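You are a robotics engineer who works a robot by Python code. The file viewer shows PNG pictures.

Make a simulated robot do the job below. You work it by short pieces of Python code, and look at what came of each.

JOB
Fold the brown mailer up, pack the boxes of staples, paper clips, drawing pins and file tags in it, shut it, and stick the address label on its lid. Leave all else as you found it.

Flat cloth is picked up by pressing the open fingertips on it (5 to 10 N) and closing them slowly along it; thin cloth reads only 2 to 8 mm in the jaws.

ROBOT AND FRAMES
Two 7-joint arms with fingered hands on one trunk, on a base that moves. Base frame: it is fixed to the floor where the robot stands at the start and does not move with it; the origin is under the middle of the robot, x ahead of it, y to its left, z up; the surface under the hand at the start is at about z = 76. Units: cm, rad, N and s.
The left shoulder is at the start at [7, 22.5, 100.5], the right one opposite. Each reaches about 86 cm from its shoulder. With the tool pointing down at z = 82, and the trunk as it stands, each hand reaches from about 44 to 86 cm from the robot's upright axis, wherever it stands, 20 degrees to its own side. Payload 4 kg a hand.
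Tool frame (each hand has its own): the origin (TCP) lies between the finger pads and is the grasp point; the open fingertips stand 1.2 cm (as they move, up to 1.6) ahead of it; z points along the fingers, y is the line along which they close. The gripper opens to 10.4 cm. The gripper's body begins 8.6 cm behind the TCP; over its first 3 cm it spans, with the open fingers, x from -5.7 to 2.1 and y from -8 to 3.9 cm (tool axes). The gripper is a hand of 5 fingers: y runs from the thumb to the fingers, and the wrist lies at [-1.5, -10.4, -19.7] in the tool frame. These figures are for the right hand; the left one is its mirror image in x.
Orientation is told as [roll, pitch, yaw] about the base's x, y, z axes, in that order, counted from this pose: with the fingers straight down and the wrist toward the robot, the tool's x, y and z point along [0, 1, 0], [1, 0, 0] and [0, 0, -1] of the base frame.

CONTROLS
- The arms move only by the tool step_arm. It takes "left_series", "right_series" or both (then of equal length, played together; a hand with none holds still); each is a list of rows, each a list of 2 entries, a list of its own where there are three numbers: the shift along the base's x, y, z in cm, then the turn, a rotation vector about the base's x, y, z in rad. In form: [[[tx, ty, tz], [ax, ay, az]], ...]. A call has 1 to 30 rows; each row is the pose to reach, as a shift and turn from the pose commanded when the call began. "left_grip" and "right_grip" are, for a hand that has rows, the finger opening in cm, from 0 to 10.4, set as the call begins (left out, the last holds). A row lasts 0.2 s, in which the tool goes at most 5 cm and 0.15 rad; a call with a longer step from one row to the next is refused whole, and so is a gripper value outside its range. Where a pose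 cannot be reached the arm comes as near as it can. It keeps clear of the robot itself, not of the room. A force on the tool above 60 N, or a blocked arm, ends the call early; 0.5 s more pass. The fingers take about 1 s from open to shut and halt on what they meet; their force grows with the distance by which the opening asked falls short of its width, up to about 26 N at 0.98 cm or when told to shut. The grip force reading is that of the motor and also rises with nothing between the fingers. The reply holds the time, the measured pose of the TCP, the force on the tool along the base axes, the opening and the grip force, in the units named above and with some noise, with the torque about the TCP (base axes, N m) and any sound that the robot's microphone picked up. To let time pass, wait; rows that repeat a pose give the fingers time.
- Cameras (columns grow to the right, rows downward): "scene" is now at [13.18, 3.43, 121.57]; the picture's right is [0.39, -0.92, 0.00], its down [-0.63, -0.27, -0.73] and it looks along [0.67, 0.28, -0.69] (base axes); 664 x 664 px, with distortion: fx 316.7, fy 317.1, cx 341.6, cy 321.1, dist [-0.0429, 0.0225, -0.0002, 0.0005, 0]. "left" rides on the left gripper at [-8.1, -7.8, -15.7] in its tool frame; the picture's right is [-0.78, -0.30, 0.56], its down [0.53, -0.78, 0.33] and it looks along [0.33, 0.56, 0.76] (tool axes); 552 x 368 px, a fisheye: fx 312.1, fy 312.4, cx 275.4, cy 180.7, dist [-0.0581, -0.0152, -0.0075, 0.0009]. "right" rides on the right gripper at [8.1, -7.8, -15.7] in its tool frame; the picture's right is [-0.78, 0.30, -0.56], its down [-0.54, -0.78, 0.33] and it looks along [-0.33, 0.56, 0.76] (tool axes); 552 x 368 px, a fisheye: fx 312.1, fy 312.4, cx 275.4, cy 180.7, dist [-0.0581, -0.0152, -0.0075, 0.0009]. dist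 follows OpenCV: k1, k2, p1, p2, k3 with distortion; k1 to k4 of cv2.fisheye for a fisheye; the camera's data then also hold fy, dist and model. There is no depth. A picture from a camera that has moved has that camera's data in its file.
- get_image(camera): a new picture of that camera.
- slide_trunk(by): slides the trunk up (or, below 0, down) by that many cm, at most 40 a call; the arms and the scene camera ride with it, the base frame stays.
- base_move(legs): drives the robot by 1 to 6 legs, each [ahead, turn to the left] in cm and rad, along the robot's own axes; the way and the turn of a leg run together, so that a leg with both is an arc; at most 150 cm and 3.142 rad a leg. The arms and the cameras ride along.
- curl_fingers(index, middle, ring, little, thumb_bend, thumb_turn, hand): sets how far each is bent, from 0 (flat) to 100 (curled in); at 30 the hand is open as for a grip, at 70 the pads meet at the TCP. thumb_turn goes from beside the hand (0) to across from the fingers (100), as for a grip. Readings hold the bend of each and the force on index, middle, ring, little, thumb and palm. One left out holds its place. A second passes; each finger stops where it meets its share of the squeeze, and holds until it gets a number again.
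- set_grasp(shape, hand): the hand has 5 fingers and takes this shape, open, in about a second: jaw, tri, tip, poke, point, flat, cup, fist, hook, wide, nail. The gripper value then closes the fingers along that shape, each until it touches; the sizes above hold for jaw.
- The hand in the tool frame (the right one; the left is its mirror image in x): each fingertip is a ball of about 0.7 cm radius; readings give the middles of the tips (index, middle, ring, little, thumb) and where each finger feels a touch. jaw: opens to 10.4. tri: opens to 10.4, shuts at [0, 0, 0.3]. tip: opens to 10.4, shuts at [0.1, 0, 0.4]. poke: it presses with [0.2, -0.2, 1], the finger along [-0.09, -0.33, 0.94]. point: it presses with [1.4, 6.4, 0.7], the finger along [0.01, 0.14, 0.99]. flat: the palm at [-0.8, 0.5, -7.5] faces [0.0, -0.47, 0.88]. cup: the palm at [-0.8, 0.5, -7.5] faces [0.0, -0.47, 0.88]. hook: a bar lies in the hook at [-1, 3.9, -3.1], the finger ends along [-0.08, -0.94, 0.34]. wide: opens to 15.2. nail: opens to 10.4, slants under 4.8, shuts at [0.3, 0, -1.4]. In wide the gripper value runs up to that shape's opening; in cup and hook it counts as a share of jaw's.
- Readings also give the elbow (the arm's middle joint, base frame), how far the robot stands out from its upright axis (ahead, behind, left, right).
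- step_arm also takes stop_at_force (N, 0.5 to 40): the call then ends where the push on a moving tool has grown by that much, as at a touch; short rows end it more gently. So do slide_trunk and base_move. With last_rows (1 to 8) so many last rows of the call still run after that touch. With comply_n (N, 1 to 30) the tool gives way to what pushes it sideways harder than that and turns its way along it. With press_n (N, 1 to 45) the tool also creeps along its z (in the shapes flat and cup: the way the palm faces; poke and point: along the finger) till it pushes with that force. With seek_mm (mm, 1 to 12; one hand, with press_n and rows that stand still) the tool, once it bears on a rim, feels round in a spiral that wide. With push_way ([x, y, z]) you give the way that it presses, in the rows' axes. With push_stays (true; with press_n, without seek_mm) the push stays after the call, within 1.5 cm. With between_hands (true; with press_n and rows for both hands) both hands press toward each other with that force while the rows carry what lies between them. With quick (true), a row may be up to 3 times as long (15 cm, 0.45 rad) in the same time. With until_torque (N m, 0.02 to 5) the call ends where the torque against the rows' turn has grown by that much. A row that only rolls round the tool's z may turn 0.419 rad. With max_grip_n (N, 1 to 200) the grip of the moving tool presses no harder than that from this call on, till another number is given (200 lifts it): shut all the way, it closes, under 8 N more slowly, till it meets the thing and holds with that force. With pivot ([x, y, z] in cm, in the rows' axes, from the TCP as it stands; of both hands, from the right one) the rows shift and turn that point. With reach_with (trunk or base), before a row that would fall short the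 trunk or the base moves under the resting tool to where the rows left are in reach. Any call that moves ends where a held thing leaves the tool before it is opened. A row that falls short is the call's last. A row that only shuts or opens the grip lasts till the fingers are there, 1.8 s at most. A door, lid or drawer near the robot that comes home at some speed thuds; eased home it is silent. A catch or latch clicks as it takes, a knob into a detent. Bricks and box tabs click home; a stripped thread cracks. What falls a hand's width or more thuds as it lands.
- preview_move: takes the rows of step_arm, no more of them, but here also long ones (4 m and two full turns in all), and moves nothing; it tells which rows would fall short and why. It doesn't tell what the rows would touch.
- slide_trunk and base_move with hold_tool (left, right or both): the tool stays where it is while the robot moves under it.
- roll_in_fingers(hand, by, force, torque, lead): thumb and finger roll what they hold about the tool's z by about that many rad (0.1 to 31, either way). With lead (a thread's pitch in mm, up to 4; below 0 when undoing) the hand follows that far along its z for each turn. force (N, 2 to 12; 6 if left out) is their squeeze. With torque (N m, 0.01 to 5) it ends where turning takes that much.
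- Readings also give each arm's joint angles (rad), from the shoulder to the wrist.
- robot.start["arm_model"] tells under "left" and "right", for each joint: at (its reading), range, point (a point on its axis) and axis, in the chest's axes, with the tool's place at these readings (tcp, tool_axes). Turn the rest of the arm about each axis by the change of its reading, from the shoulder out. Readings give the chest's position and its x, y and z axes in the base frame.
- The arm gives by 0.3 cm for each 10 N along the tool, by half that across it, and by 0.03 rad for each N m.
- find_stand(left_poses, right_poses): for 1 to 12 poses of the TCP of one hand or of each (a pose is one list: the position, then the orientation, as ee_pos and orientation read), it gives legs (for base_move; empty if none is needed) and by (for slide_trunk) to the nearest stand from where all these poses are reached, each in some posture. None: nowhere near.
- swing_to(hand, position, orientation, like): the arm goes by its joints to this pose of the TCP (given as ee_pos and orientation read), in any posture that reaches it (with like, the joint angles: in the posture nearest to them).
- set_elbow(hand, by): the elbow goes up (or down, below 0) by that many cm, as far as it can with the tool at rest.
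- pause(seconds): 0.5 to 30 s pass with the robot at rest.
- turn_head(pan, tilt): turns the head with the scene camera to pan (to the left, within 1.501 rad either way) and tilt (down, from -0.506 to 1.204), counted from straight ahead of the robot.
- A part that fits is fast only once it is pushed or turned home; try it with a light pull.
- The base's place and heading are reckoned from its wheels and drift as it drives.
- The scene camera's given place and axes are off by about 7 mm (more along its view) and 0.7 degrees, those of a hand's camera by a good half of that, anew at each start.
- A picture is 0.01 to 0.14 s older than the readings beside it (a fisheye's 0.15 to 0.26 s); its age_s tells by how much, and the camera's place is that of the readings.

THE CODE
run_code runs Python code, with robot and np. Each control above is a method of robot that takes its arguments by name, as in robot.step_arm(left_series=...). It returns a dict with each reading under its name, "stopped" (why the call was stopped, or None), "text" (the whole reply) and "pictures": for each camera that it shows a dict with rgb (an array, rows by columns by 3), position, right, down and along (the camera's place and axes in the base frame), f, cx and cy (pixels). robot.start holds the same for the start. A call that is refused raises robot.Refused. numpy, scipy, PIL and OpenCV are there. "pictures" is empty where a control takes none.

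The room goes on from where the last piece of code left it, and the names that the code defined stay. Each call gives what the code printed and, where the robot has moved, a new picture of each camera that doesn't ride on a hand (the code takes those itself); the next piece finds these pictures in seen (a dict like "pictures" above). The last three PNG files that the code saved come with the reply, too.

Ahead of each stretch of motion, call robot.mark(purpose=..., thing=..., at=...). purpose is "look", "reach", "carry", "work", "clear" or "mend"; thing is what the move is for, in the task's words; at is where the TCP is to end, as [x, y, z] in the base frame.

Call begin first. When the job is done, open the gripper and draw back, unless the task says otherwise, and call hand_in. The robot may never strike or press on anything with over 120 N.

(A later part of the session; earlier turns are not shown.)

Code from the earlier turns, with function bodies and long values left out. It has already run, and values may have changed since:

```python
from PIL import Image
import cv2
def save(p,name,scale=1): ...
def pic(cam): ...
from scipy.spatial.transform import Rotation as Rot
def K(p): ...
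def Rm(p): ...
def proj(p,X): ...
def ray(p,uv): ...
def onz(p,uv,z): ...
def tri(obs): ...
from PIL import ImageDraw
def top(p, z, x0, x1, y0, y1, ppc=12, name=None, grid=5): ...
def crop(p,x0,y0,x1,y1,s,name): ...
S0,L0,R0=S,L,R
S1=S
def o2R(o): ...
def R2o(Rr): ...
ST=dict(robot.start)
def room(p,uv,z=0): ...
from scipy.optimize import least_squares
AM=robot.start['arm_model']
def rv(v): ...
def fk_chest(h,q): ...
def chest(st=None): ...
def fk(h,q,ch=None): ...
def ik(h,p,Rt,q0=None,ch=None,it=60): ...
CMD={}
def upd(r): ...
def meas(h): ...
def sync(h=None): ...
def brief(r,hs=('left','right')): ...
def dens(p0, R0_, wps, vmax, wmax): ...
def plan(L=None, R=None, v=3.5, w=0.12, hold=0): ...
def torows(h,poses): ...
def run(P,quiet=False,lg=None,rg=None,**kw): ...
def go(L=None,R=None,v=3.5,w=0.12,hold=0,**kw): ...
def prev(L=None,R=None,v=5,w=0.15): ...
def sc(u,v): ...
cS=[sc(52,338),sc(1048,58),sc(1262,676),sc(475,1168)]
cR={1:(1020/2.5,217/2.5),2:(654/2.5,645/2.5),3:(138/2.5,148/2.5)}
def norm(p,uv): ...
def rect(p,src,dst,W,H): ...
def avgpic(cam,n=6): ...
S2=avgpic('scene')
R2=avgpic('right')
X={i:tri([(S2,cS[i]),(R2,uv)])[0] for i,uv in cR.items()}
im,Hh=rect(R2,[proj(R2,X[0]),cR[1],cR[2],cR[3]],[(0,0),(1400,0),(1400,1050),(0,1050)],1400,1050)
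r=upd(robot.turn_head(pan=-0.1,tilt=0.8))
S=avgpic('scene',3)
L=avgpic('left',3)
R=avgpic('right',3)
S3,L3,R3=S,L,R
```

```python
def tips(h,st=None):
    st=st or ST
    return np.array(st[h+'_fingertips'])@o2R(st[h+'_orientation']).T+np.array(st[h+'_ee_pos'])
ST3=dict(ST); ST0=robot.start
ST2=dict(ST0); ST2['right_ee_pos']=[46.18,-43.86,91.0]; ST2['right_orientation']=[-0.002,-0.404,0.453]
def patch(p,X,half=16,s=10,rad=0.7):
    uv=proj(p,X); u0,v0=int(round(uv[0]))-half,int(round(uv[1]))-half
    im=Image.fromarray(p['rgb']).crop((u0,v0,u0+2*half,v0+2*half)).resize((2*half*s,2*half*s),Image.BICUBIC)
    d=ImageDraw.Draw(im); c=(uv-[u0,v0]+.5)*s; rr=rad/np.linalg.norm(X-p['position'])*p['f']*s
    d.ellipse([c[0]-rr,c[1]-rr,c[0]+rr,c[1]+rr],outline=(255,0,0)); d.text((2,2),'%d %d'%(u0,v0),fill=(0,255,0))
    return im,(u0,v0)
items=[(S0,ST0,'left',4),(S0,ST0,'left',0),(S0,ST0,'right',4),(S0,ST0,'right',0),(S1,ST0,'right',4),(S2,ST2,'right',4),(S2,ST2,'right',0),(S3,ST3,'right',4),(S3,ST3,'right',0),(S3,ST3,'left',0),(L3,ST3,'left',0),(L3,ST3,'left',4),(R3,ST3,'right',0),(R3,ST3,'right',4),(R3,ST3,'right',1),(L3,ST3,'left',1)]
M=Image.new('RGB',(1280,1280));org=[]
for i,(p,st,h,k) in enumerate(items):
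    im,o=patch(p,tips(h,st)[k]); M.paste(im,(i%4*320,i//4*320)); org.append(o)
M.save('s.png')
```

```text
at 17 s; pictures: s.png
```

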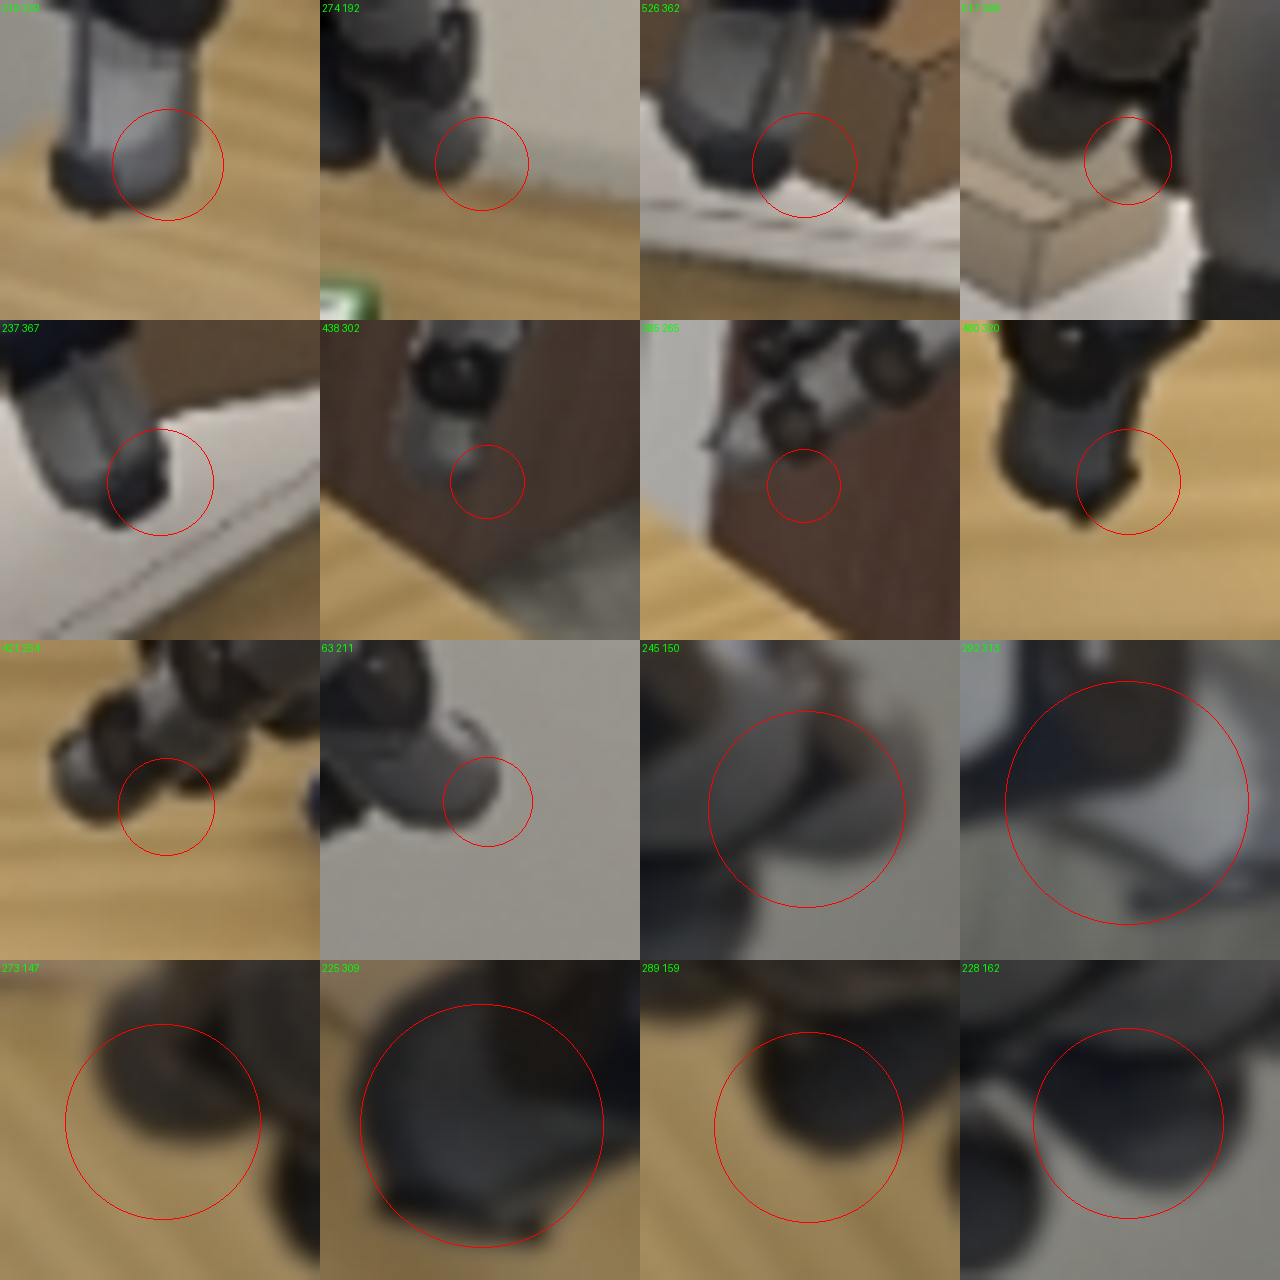

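```python
def tv(p,u,v,ppc,x1,y1,z): return proj(p,np.array([x1-v/ppc,y1-u/ppc,z]))
F3={'S':dict(bl=(424,724),br=(884,708),fl=(438,1036),fr=(895,1020),hl=(436,568),hr=(862,550),ll=(428,264),lr=(848,246),sLB=(436,797),sLF=(443,961),sRB=(878,782),sRF=(885,945),n=(672,1160),il=(115,1036),ir=(1215,997),tc=(123,1168)),
'L':dict(bl=(450,740),br=(905,728),fl=(456,1046),hl=(464,584),hr=(884,574),ll=(460,290),sLB=(462,811),sLF=(466,973),sRB=(899,802),il=(136,1042),tc=(139,1168)),
'R':dict(bl=(423,720),br=(889,709),fl=(433,1040),fr=(900,1026),hl=(432,562),hr=(865,550),ll=(425,255),lr=(852,243),sLB=(432,796),sLF=(438,963),sRB=(880,784),sRF=(886,951),n=(672,1167),il=(103,1036))}
F0={'S':dict(bl=(355,522),br=(632,510),fl=(364,712),fr=(640,698),hl=(356,428),hr=(614,414),ll=(352,243),lr=(606,234),sLB=(359,566),sLF=(365,665),sRB=(626,555),sRF=(632,652),n=(507,785),il=(167,712),ir=(836,684),tc=(175,790)),
'L':dict(br=(650,516),fl=(384,716),fr=(656,704),hl=(385,434),hr=(636,424),lr=(630,248),sRB=(646,562),sRF=(648,659),n=(522,787),ir=(850,690))}
obs=[]
for c,p in(('S',S3),('L',L3),('R',R3)):
    for k,(u,v) in F3[c].items(): obs.append((c,p,1,k,tv(p,u,v,20,98,70,76.3)))
for c,p in(('S',S0),('L',L0)):
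    for k,(u,v) in F0[c].items(): obs.append((c,p,0,k,tv(p,u,v,12,105,80,76)))
oc=[(120,150),(435,135),(735,130),(1058,115),(110,462),(443,452),(745,445),(1066,455),(100,775),(452,782),(835,775),(1190,790),(185,1058),(470,1115),(838,1072),(1155,1100)]
tob=[]
for i,(p,st,h,k) in enumerate(items):
    uv=np.array(org[i])+(np.array(oc[i])-[i%4*320,i//4*320])/10-.5
    tob.append(('S' if i<10 else ('L' if p is L3 else 'R'),p,tips(h,st)[k],uv,1.0 if i<10 else 4))
def corr(p,e):
    q=dict(p); M=Rm(p); q['position']=p['position']+e[:3]@M; M2=rv(e[3:])@M
    q['right'],q['down'],q['along']=M2; return q
names=list(F3['S']); x0=np.r_[np.zeros(18),76.2,0,0,0,np.array([[98-F3['S'][k][1]/20,70-F3['S'][k][0]/20] for k in names]).ravel()]
def res(x):
    E={c:x[6*i:6*i+6] for i,c in enumerate('SLR')}; z=x[18]; P=x[22:].reshape(-1,2); o=[]
    for c,p,st,k,uv in obs:
        X=np.r_[P[names.index(k)],z-(0.25 if k=='tc' else 0)]
        if st==0: X=rv([0,0,x[21]])@X+[x[19],x[20],0]
        o+=list((proj(corr(p,E[c]),X)-uv)/0.5)
    for c,p,X,uv,s in tob: o+=list((proj(corr(p,E[c]),X)-uv)/s)
    for i,c in enumerate('SLR'):
        for_,s=(E[c][:3]/(0.5 if c=='S' else 0.3),E[c][3:]/(0.01 if c=='S' else 0.006)); o+=list(for_)+list(s)
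    o.append((z-76.2)/0.5)
    return np.array(o)
sol=least_squares(res,x0,loss='soft_l1'); x=sol.x
print(x[:18].reshape(3,6).round(4),x[18:22].round(3),np.sqrt(np.mean(sol.fun**2)))
for k,P in zip(names,x[22:].reshape(-1,2)): print(k,P.round(2))
print(sol.fun[2*len(obs):2*len(obs)+32].round(1))
ECAM={'scene':x[0:6],'left':x[6:12],'right':x[12:18]}
```

```text
[[ 0.3553  0.0523 -0.1591  0.0063 -0.0069 -0.0058]
 [-0.0881  0.1085 -0.1057  0.0014  0.0061  0.003 ]
 [-0.1448  0.1875  0.2773  0.0093  0.0004  0.0021]] [7.641e+01 2.440e-01 4.180e-01 1.000e-02] 0.6486865803775542
bl [61.12 47.81]
br [61.78 25.08]
fl [45.65 47.4 ]
fr [46.3  24.65]
hl [68.84 47.22]
hr [69.48 26.21]
ll [83.68 47.44]
lr [84.26 26.71]
sLB [57.51 47.33]
sLF [49.41 47.09]
sRB [58.06 25.49]
sRF [50.   25.27]
n [39.44 35.82]
il [45.87 63.47]
ir [47.31  8.63]
tc [39.55 63.34]
[-0.7 -0.2 -0.6  0.9  0.2 -0.5  1.   1.2  0.7 -0.1 -0.2  0.1  1.4  1.6
  0.2 -0.7  1.2  0.5 -2.9  0.8  0.1  0.4 -0.9 -0.4  0.   0.2  0.7 -0.6
 -0.1  0.   0.1  0.1]
at 17 s; pictures: none, as the robot has not moved
```

```python
_pic=pic
def pic(cam): return corr(robot.get_image(camera=cam)['pictures'][cam],ECAM[cam])
S3c,L3c,R3c=corr(S3,ECAM['scene']),corr(L3,ECAM['left']),corr(R3,ECAM['right'])
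ZT=76.1; ZB=76.25  # table top, mid-plane of the board
HU,HV,HH=7.75,11.37,7.72
BOX=dict(x=53.71,y=36.23,yaw=0.0286,z=ZB,F=0,B=0,eFL=0,eFR=0,eBL=0,eBR=0,L=0,L1=0,L2=0,R=0,R1=0,R2=0,lid=0,tuck=0,dL=0,dR=0)
def T(Rr=np.eye(3),t=(0,0,0)):
    M=np.eye(4);M[:3,:3]=Rr;M[:3,3]=t;return M
def hinge(o,dirang,a):
    # child frame: x outward from the crease, y along the crease, z inner face; a in degrees
    return T(rv([0,0,dirang])@rv([0,-np.radians(a),0]),[o[0],o[1],0])
def frames(b):
    W=T(rv([0,0,b['yaw']])@rv([b.get('rx',0),b.get('ry',0),0]),[b['x'],b['y'],b['z']]); f={'base':W}; h=np.pi/2
    f['F']=W@hinge((-HU,0),np.pi,b['F']); f['B']=W@hinge((HU,0),0,b['B'])
    f['eFL']=f['F']@hinge((0,-11.2),-h,b['eFL']); f['eFR']=f['F']@hinge((0,11.2),h,b['eFR'])
    f['eBL']=f['B']@hinge((0,11.2),h,b['eBL']); f['eBR']=f['B']@hinge((0,-11.2),-h,b['eBR'])
    for s,sg in(('L',1),('R',-1)):
        f[s]=W@hinge((0,sg*11.5),sg*h,b[s]); f[s+'1']=f[s]@hinge((7.7,0),0,b[s+'1']); f[s+'2']=f[s+'1']@hinge((0.8,0),0,b[s+'2'])
    f['lid']=f['B']@hinge((HH,0),0,b['lid']); f['tuck']=f['lid']@hinge((14.85,0),0,b['tuck'])
    f['dL']=f['lid']@hinge((0,10.45),h,b['dL']); f['dR']=f['lid']@hinge((0,-10.45),-h,b['dR'])
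    return f
def mir(P): return [(a,-b) for a,b in P]
ear=[(0,0.15),(7.2,0.3),(7.2,5.9),(4.9,7.2),(0,7.5)]
dust=[(0,0.1),(1.6,0.4),(3.2,1.5),(5.2,3.7),(6.9,6.6),(7.0,11.9),(0,14.4)]
def rectp(l,w): return [(0,-w),(l,-w),(l,w),(0,w)]
inner=[(0,-7.3),(7.45,-7.2),(7.45,-5.5),(7.7,-5.5),(7.7,-2.6),(7.45,-2.6),(7.45,2.6),(7.7,2.6),(7.7,5.5),(7.45,5.5),(7.45,7.2),(0,7.3)]
POLY={'base':[(-HU,-11.5),(HU,-11.5),(HU,11.5),(-HU,11.5)],'F':rectp(7.6,11.2),'B':rectp(HH,11.2),'eFL':ear,'eFR':mir(ear),'eBL':mir(ear),'eBR':ear,
 'L':rectp(7.7,7.8),'R':rectp(7.7,7.8),'L1':rectp(.8,7.5),'R1':rectp(.8,7.5),'L2':inner,'R2':inner,'lid':rectp(14.85,10.45),'tuck':[(0,-10.1),(5.6,-10),(7,-8.8),(7,8.8),(5.6,10),(0,10.1)],'dL':mir(dust),'dR':dust}
def P3(f,k,a,b,c=0): return (f[k]@np.array([a,b,c,1.]))[:3]
def polys(b):
    f=frames(b); return {k:np.array([P3(f,k,*q) for q in P]) for k,P in POLY.items()}
def over(p,b=None,name=None,s=3,box=None,pts=None,only=None,col=(255,0,0,200)):
    b=b or BOX; im=Image.fromarray(p['rgb']); box=box or (0,0,im.width,im.height)
    im=im.crop(box).resize((int((box[2]-box[0])*s),int((box[3]-box[1])*s)),Image.BICUBIC); d=ImageDraw.Draw(im,'RGBA')
    f=lambda X:(proj(p,X)-box[:2]+.5)*s
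    for k,P in polys(b).items():
        if only is not None and k not in only: continue
        for i in range(len(P)):
            uv=f(np.linspace(P[i],P[(i+1)%len(P)],8))
            if uv.min()>-5000: d.line([tuple(q) for q in uv],fill=col,width=1)
    if pts is not None:
        for q in f(np.array(pts)): d.ellipse([q[0]-3,q[1]-3,q[0]+3,q[1]+3],outline=(0,255,0))
    if name: im.save(name)
    return im
over(S3c,name='s.png',s=3.6,box=(120,190,500,450)); over(R3c,name='r.png',s=2.5)
top(L3c,76.1,78,102,46,66,40,'l.png',grid=2)
```

```text
at 17 s; pictures: s.png, r.png, l.png
```

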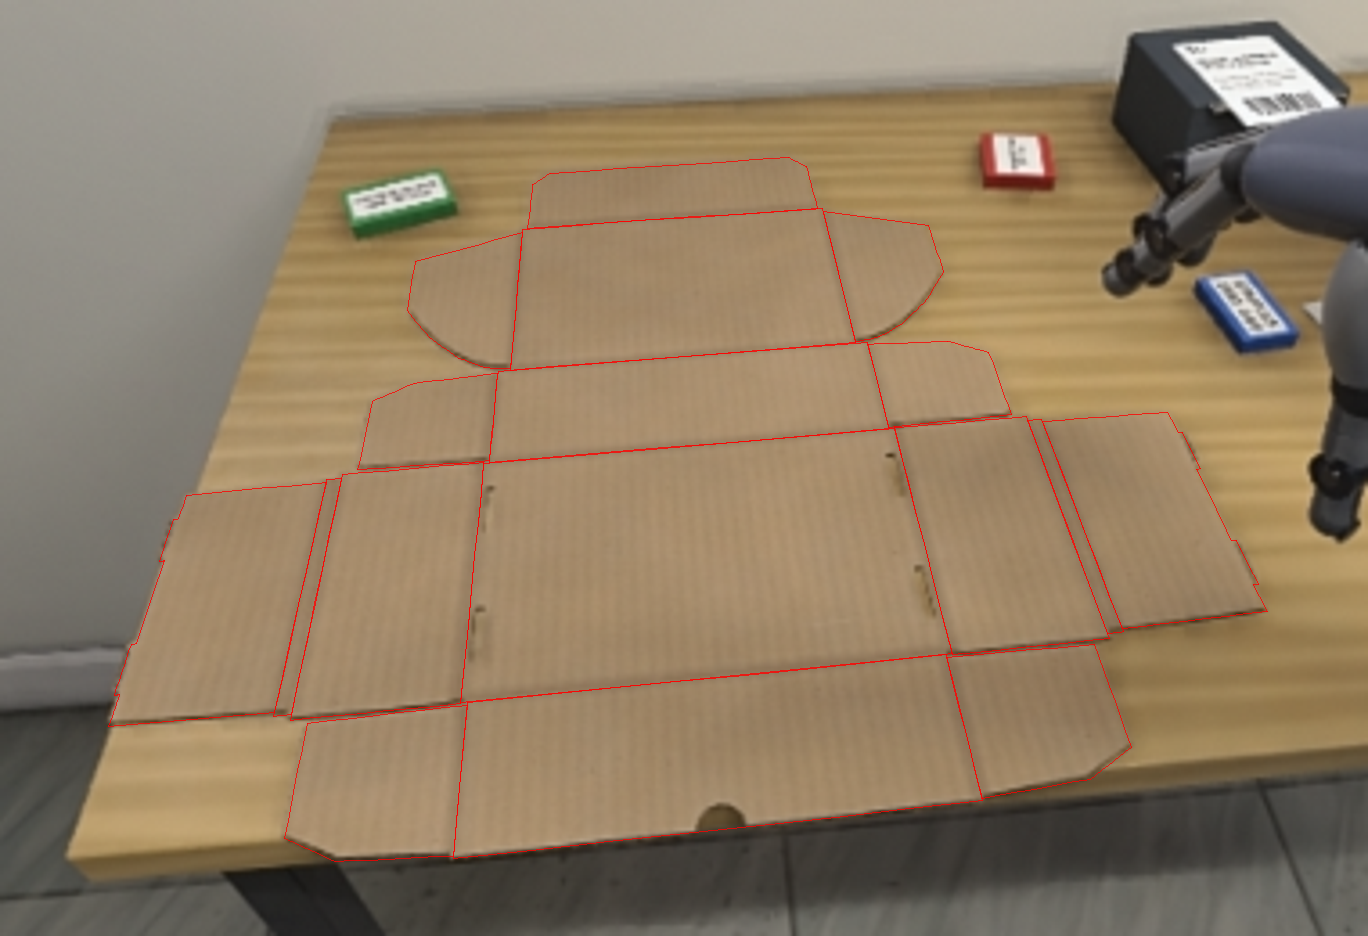

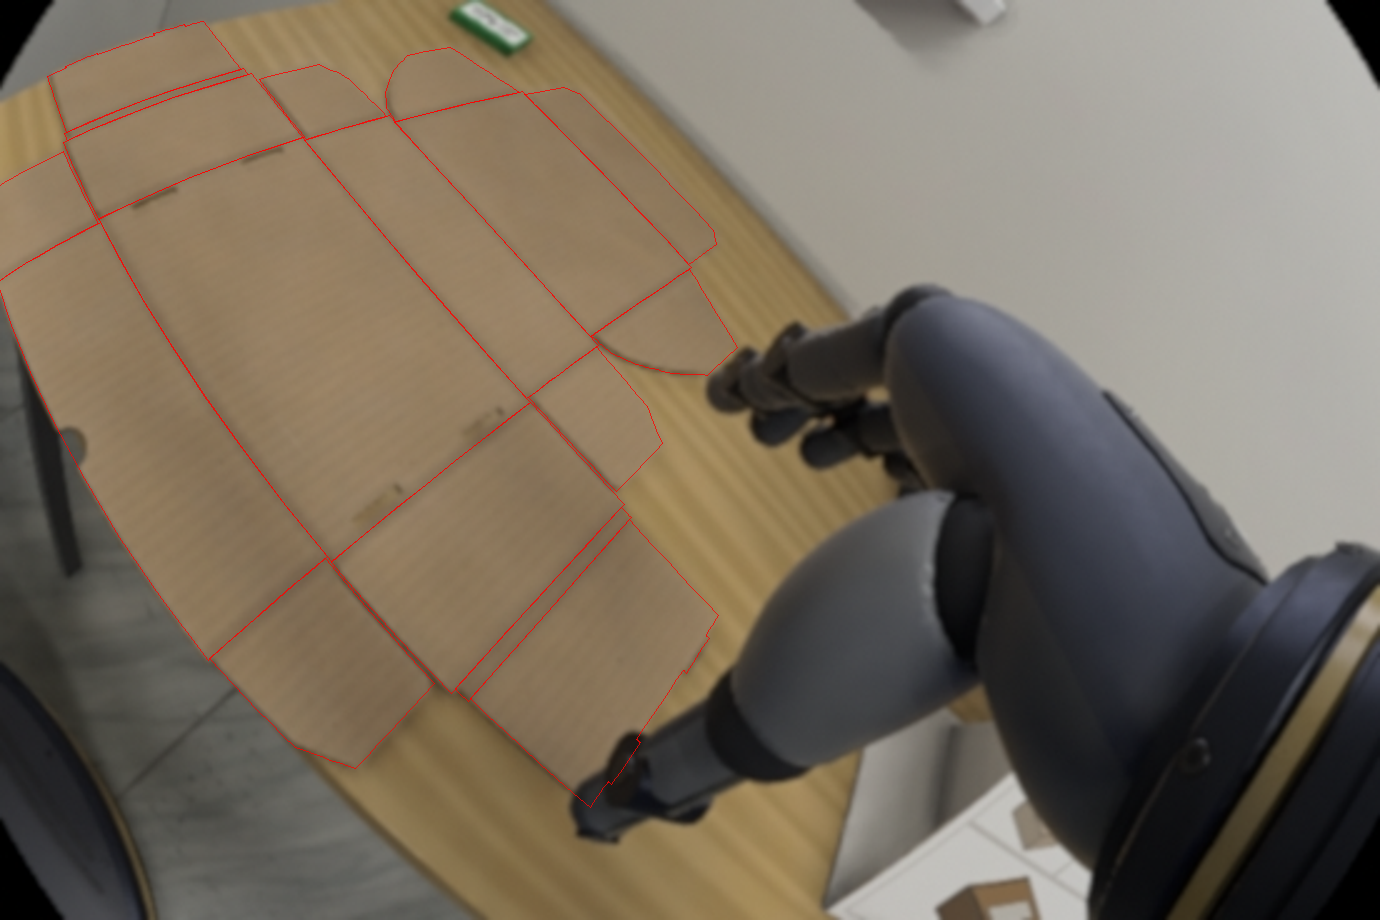

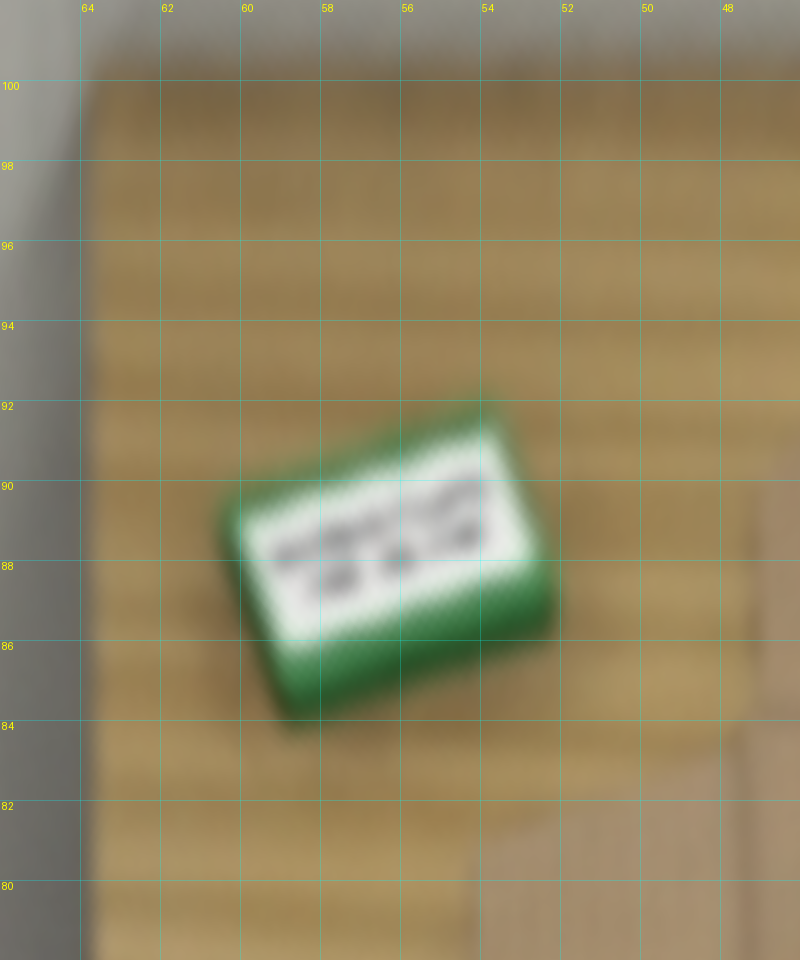

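```python
def O(yaw,pitch=0,lean=0): return o2R([lean,-pitch,yaw])
def at(pt,Rr,loc): return (np.array(pt,float)-Rr@np.array(loc,float),Rr)
def chk(h,poses,dz=0,q=None,dxy=(0,0)):
    c,C=chest(); ch=(c+[dxy[0],dxy[1],dz],C); q=np.array(ST[h+'_joint angles']) if q is None else q
    rg=np.array(AM[h]['range']); p0,R0_=CMD[h]; p0=p0+[dxy[0],dxy[1],dz]
    for p,Rr in poses:
        dv=Rot.from_matrix(Rr@R0_.T).as_rotvec()
        for k in np.linspace(0,1,6)[1:]: q,e,er,pts=ik(h,p0+(np.array(p)-p0)*k,rv(dv*k)@R0_,q,ch,it=25)
        p0,R0_=np.array(p),Rr
        print(h[0],np.round(p,1),'err %.1f %.2f'%(e,er),'q',q.round(2),'margin %.2f'%np.minimum(q-rg[:,0],rg[:,1]-q).min(),'elb',pts[3].round(0),'wr',pts[5].round(0))
    return q
it=(-1.4,10.5,-2.2)
for dz in(0,8):
    print(dz)
    chk('right',[([52.7,36.2,78],O(.45)),([44.2,47.7,78],O(.45)),([44.2,47.7,78],O(.9)),([45.7,47.7,78],O(1.57))],dz)
    chk('left',[at([66,70,80],O(-1.0,.45),it),at([67,64.4,73.5],O(-1.0,.45),it),at([66,56,80],O(-1.1,.45),it),at([54,56,84],O(-1.5,.45),it),at([50,56,82],O(-1.57,.45),it)],dz)
```

```text
0
r [52.7 36.2 78. ] err 0.0 0.00 q [ 1.38  0.5  -1.44  1.99  0.87 -1.34  1.08] margin 0.52 elb [39. -0. 95.] wr [44. 30. 98.]
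r [44.2 47.7 78. ] err 0.0 0.00 q [ 1.53  0.13 -1.62  1.98  0.87 -1.46  1.47] margin 0.53 elb [43. 12. 99.] wr [35. 42. 98.]
r [44.2 47.7 78. ] err 0.0 0.00 q [ 1.49  0.25 -1.58  1.97  0.98 -1.16  0.95] margin 0.54 elb [42.  8. 98.] wr [39. 39. 98.]
r [45.7 47.7 78. ] err 0.0 0.00 q [ 1.39  0.27 -1.44  1.73  1.49 -1.04 -0.13] margin 0.67 elb [42.  7. 95.] wr [47. 37. 98.]
l [62.6 77.9 73.5] err 0.0 0.00 q [ 0.74  0.85 -0.31  0.93  1.89 -1.38 -1.37] margin 0.62 elb [25. 83. 85.] wr [54. 94. 87.]
l [63.6 72.3 67. ] err 0.0 0.00 q [ 0.63  0.7  -0.21  0.97  1.75 -1.3  -1.39] margin 0.71 elb [25. 79. 81.] wr [55. 88. 80.]
l [63.4 64.2 73.5] err 0.0 0.00 q [ 0.65  0.68 -0.27  1.24  1.7  -1.3  -1.14] margin 0.71 elb [26. 79. 81.] wr [57. 81. 87.]
l [54.8 64.6 77.5] err 0.0 0.00 q [ 0.7   0.84 -0.4   1.33  2.01 -1.57 -1.3 ] margin 0.43 elb [25. 83. 84.] wr [55. 83. 91.]
l [51.4 64.5 75.5] err 0.0 0.00 q [ 0.62  0.92 -0.44  1.41  2.09 -1.55 -1.37] margin 0.46 elb [22. 84. 85.] wr [53. 82. 89.]
8
r [52.7 36.2 78. ] err 0.0 0.00 q [ 1.16  0.49 -1.44  1.94  0.66 -1.28  1.04] margin 0.58 elb [38. -0. 96.] wr [44. 30. 98.]
r [44.2 47.7 78. ] err 0.0 0.00 q [ 1.19  0.14 -1.58  1.93  0.57 -1.5   1.34] margin 0.51 elb [40. 11. 96.] wr [35. 42. 98.]
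r [44.2 47.7 78. ] err 0.0 0.00 q [ 1.21  0.25 -1.56  1.92  0.74 -1.17  0.86] margin 0.59 elb [40.  8. 97.] wr [39. 39. 98.]
r [45.7 47.7 78. ] err 0.0 0.00 q [ 1.2   0.27 -1.46  1.68  1.34 -0.98 -0.2 ] margin 0.67 elb [40.  7. 97.] wr [47. 37. 98.]
l [62.6 77.9 73.5] err 0.0 0.00 q [ 0.72  0.74 -0.28  0.71  1.84 -1.38 -1.58] margin 0.63 elb [26. 80. 91.] wr [54. 94. 87.]
l [63.6 72.3 67. ] err 0.0 0.00 q [ 0.66  0.58 -0.16  0.67  1.69 -1.31 -1.65] margin 0.64 elb [27. 76. 88.] wr [55. 88. 80.]
l [63.4 64.2 73.5] err 0.0 0.00 q [ 0.59  0.57 -0.2   1.08  1.64 -1.3  -1.34] margin 0.71 elb [26. 76. 86.] wr [57. 81. 87.]
l [54.8 64.6 77.5] err 0.0 0.00 q [ 0.6   0.76 -0.37  1.21  1.92 -1.56 -1.47] margin 0.45 elb [24. 81. 89.] wr [55. 83. 91.]
l [51.4 64.5 75.5] err 0.0 0.00 q [ 0.53  0.83 -0.44  1.28  2.01 -1.53 -1.54] margin 0.47 elb [22. 82. 90.] wr [53. 82. 89.]
at 17 s; pictures: none, as the robot has not moved
```

```python
robot.mark(purpose='reach',thing='brown mailer blank',at=[52.7,36.2,78])
r=upd(robot.set_grasp(shape='flat',hand='left')); print(r['left_fingertips'],r['left_bend'])
it=np.array(r['left_fingertips'][0])
Lw=[at([61,70,95],O(-0.5,.3),it),at([66,73,82],O(-1.0,.45),it)]
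Rw=[([50,29,87],O(.42,.08)),([52.7,36.2,79.5],O(.45))]
t=prev(Lw,Rw)
if 'short' not in t:
    go(Lw,Rw,rg=6.5)
    print(ST['right_fingertips'],tips('right').round(2))
    r=go(R=[([52.7,36.2,77.0],O(.45))],v=0.35,stop_at_force=5)
    print(ST['right_fingertips'],tips('right').round(2))
    over(pic('left'),name='l.png',s=2); over(pic('right'),name='r.png',s=2)
```

```text
[[-1.13, 9.27, -1.99], [1.11, 10.28, -1.72], [3.2, 9.44, -1.99], [5.27, 7.17, -3.06], [-4.76, 5.21, -4.65]] [2.0, 3.0, 4.0, 5.0, 32.0, 7.0]
every row is in reach
left fingertips at the last pose, as now bent (base frame): [[66.1, 72.9, 82.1], [68.5, 73.2, 82.3], [69.8, 75.1, 82.2], [70.2, 78.3, 82.2], [60.5, 74.9, 82.7]]
right fingertips at the last pose, as now bent (base frame): [[57.6, 39.2, 79.1], [58.4, 37.7, 79.0], [59.1, 36.2, 79.4], [59.6, 34.7, 81.3], [47.3, 33.6, 79.2]]
t=21.8 stopped=None
 l p=[63.11, 79.51, 76.06] o=[-0.004, -0.449, -0.999] F=[0.0, -0.4, 0.8] T=[0.0, 0.02, 0.01] w=9.6 ff=[0.0, 0.0, 0.0, 0.0, 0.0, 0.1] q=[0.91, 0.95, -0.62, 0.85, 2.12, -1.35, -1.41]
 r p=[52.65, 36.25, 79.38] o=[-0.002, -0.001, 0.45] F=[-0.3, 0.2, 0.1] T=[-0.01, 0.03, -0.01] w=6.66 ff=[0.1, 0.0, 0.1, 0.0, 0.0, 0.1] q=[1.23, 0.46, -1.24, 2.0, 0.82, -1.49, 0.96]
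 ! left joints allow a turn about the tool's z of: [0.349, -3.84]
 ! right joints allow a turn about the tool's z of: [2.443, -3.665]
[[0.58, 3.8, 0.44], [-1.09, 3.91, 0.41], [-2.65, 4.03, 0.0], [-4.17, 4.23, -1.22], [0.0, -3.98, 0.24]] [[55.82 38.42 78.94]
 [56.65 36.97 78.98]
 [57.43 35.62 79.39]
 [58.27 34.34 80.61]
 [49.07 34.52 79.14]]
t=24.1 stopped=stopped in row 8 (right hand): the force on the tool changed by as much as was asked; the commanded pose now lies on the row's line, as far along as the tool got
 r p=[52.68, 36.26, 77.52] o=[-0.004, -0.001, 0.45] F=[0.2, -0.2, 0.8] T=[0.01, -0.08, -0.04] w=6.66 ff=[0.0, 0.8, 0.0, 0.0, 0.1, 0.0] q=[1.2, 0.46, -1.26, 1.99, 0.78, -1.46, 0.96]
 ! right joints allow a turn about the tool's z of: [2.094, -3.665]
 ! stopped in row 8 (right hand): the force on the tool changed by as much as was asked; the commanded pose now lies on the row's line, as far along as the tool got
[[0.58, 3.8, 0.44], [-1.09, 3.91, 0.41], [-2.65, 4.03, 0.0], [-4.17, 4.23, -1.22], [-0.08, -4.07, 0.33]] [[55.85 38.43 77.08]
 [56.68 36.98 77.12]
 [57.46 35.63 77.53]
 [58.3  34.35 78.76]
 [49.05 34.42 77.19]]
at 24 s; pictures: scene, l.png, r.png
```

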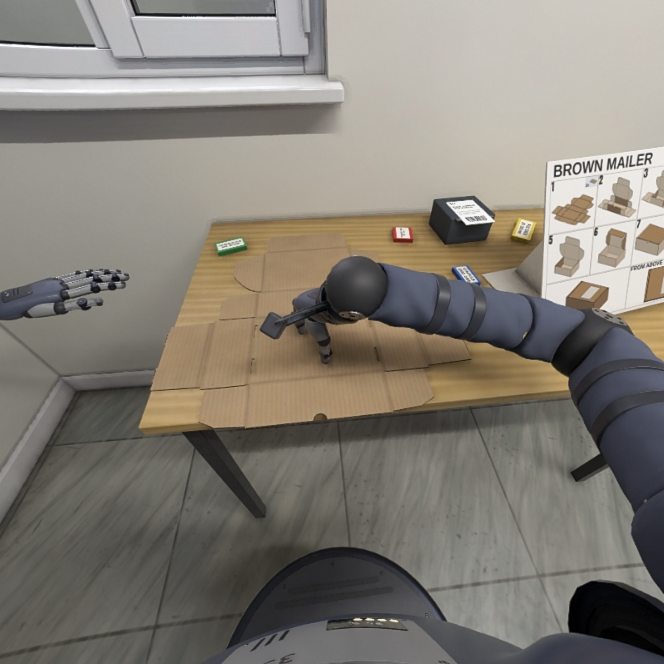

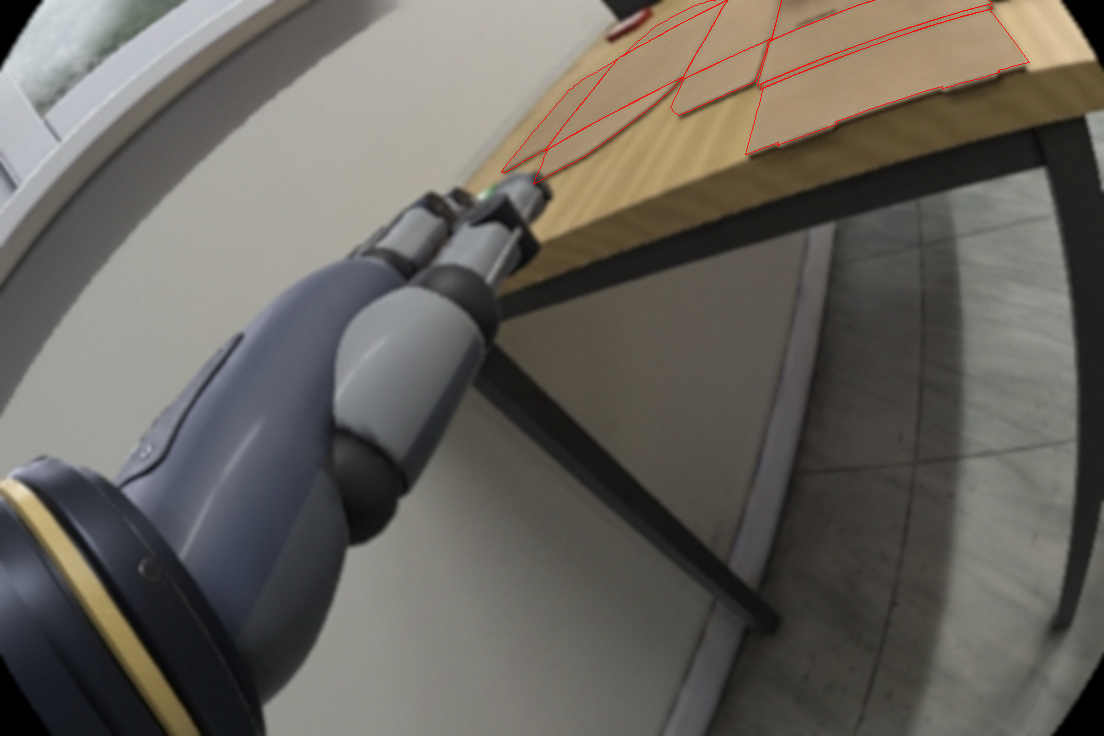

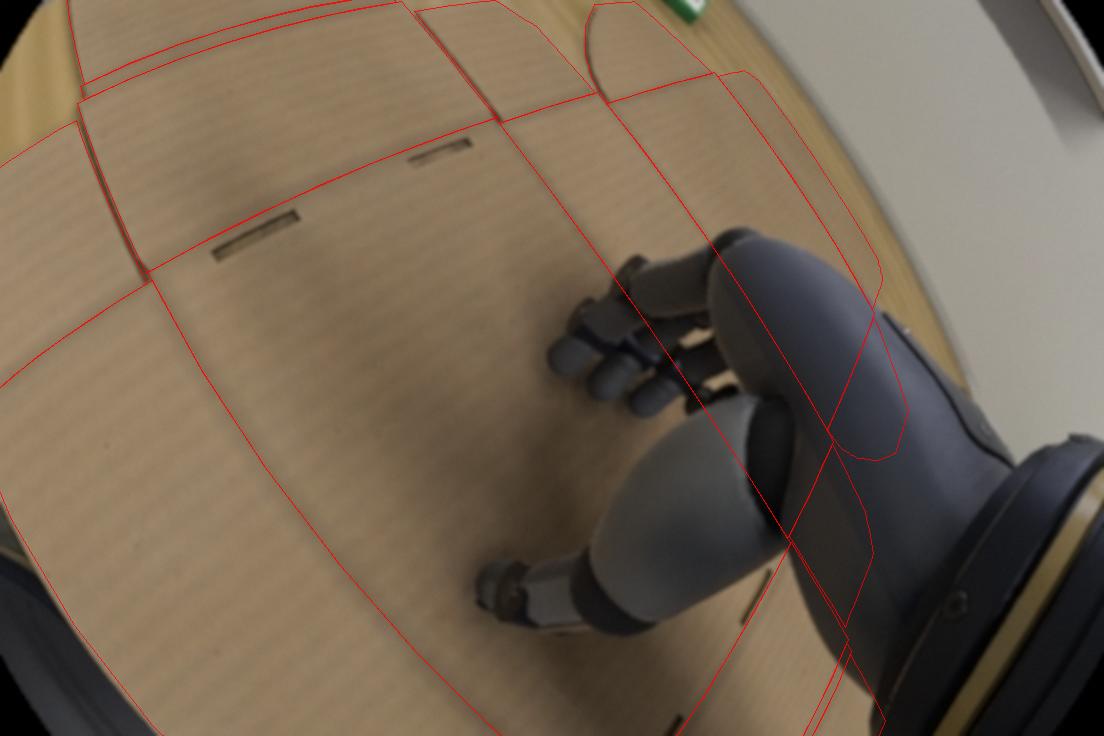

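```python
robot.mark(purpose='work',thing='brown mailer blank: slide it so the flaps overhang the table edge',at=[44.4,47.8,77.4])
p0,Rr=CMD['right']; print(p0)
z=p0[2]
r=go(R=[(p0,Rr),(p0+[-0.6,0,0],Rr),(p0+[-4,1,0],Rr)],v=1.0,press_n=4,push_stays=True)
over(pic('right'),name='r.png',s=2); over(pic('scene'),name='s.png',s=3.6,box=(120,190,500,470))
```

```text
[52.68 36.26 77.52]
t=25.8 stopped=None
 r p=[48.69, 37.07, 77.52] o=[-0.004, -0.003, 0.45] F=[0.6, -1.4, 2.2] T=[0.07, -0.12, -0.05] w=6.46 ff=[1.7, 1.1, 0.1, 0.1, 0.0, 0.0] q=[1.18, 0.44, -1.27, 2.11, 0.73, -1.55, 1.06]
 ! right joints allow a turn about the tool's z of: [1.92, -3.84]
at 26 s; pictures: scene, r.png, s.png
```

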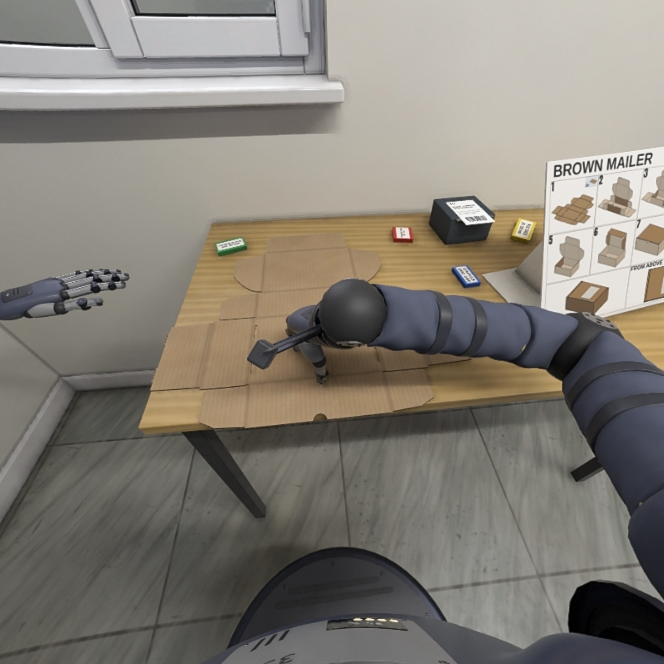

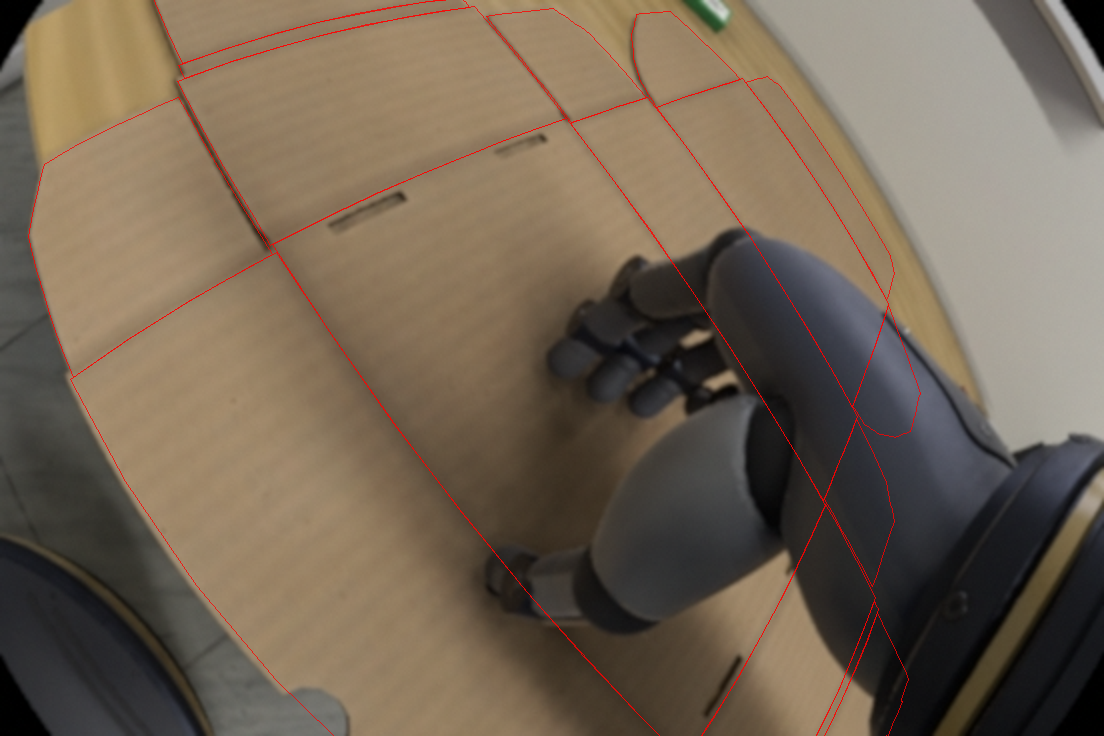

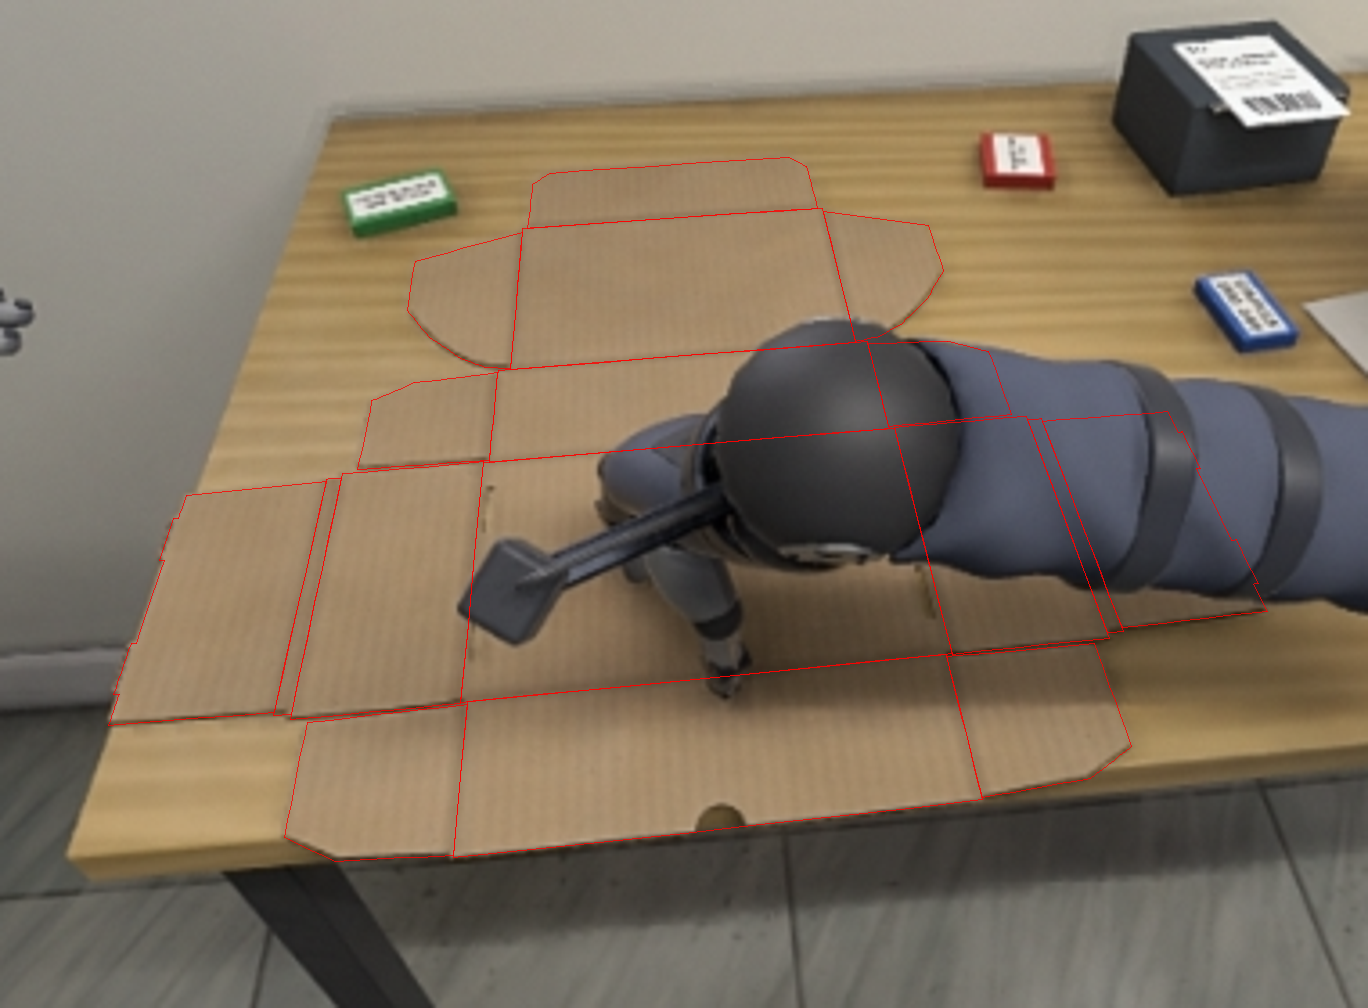

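```python
p0,Rr=CMD['right']; print(p0)
P={'right':[(p0,Rr)]*3+[(p0+np.array([-1,3,0])*k/5,Rr) for k in range(1,6)]+[(p0+[-1,3,0],Rr)]*3}
r=run(P,press_n=10,push_stays=True)
over(pic('right'),name='r.png',s=2); over(pic('scene'),name='s.png',s=3.6,box=(120,190,500,470))
```

```text
[48.69 37.07 77.52]
t=28.1 stopped=None
 r p=[47.85, 40.01, 77.44] o=[-0.004, -0.01, 0.448] F=[0.7, -4.7, 11.1] T=[-0.03, -0.13, 0.0] w=6.44 ff=[0.1, 6.6, 0.0, 0.1, 4.0, 0.1] q=[1.18, 0.35, -1.29, 2.08, 0.7, -1.59, 1.1]
 ! right joints allow a turn about the tool's z of: [1.92, -3.84]
at 28 s; pictures: scene, r.png, s.png
```

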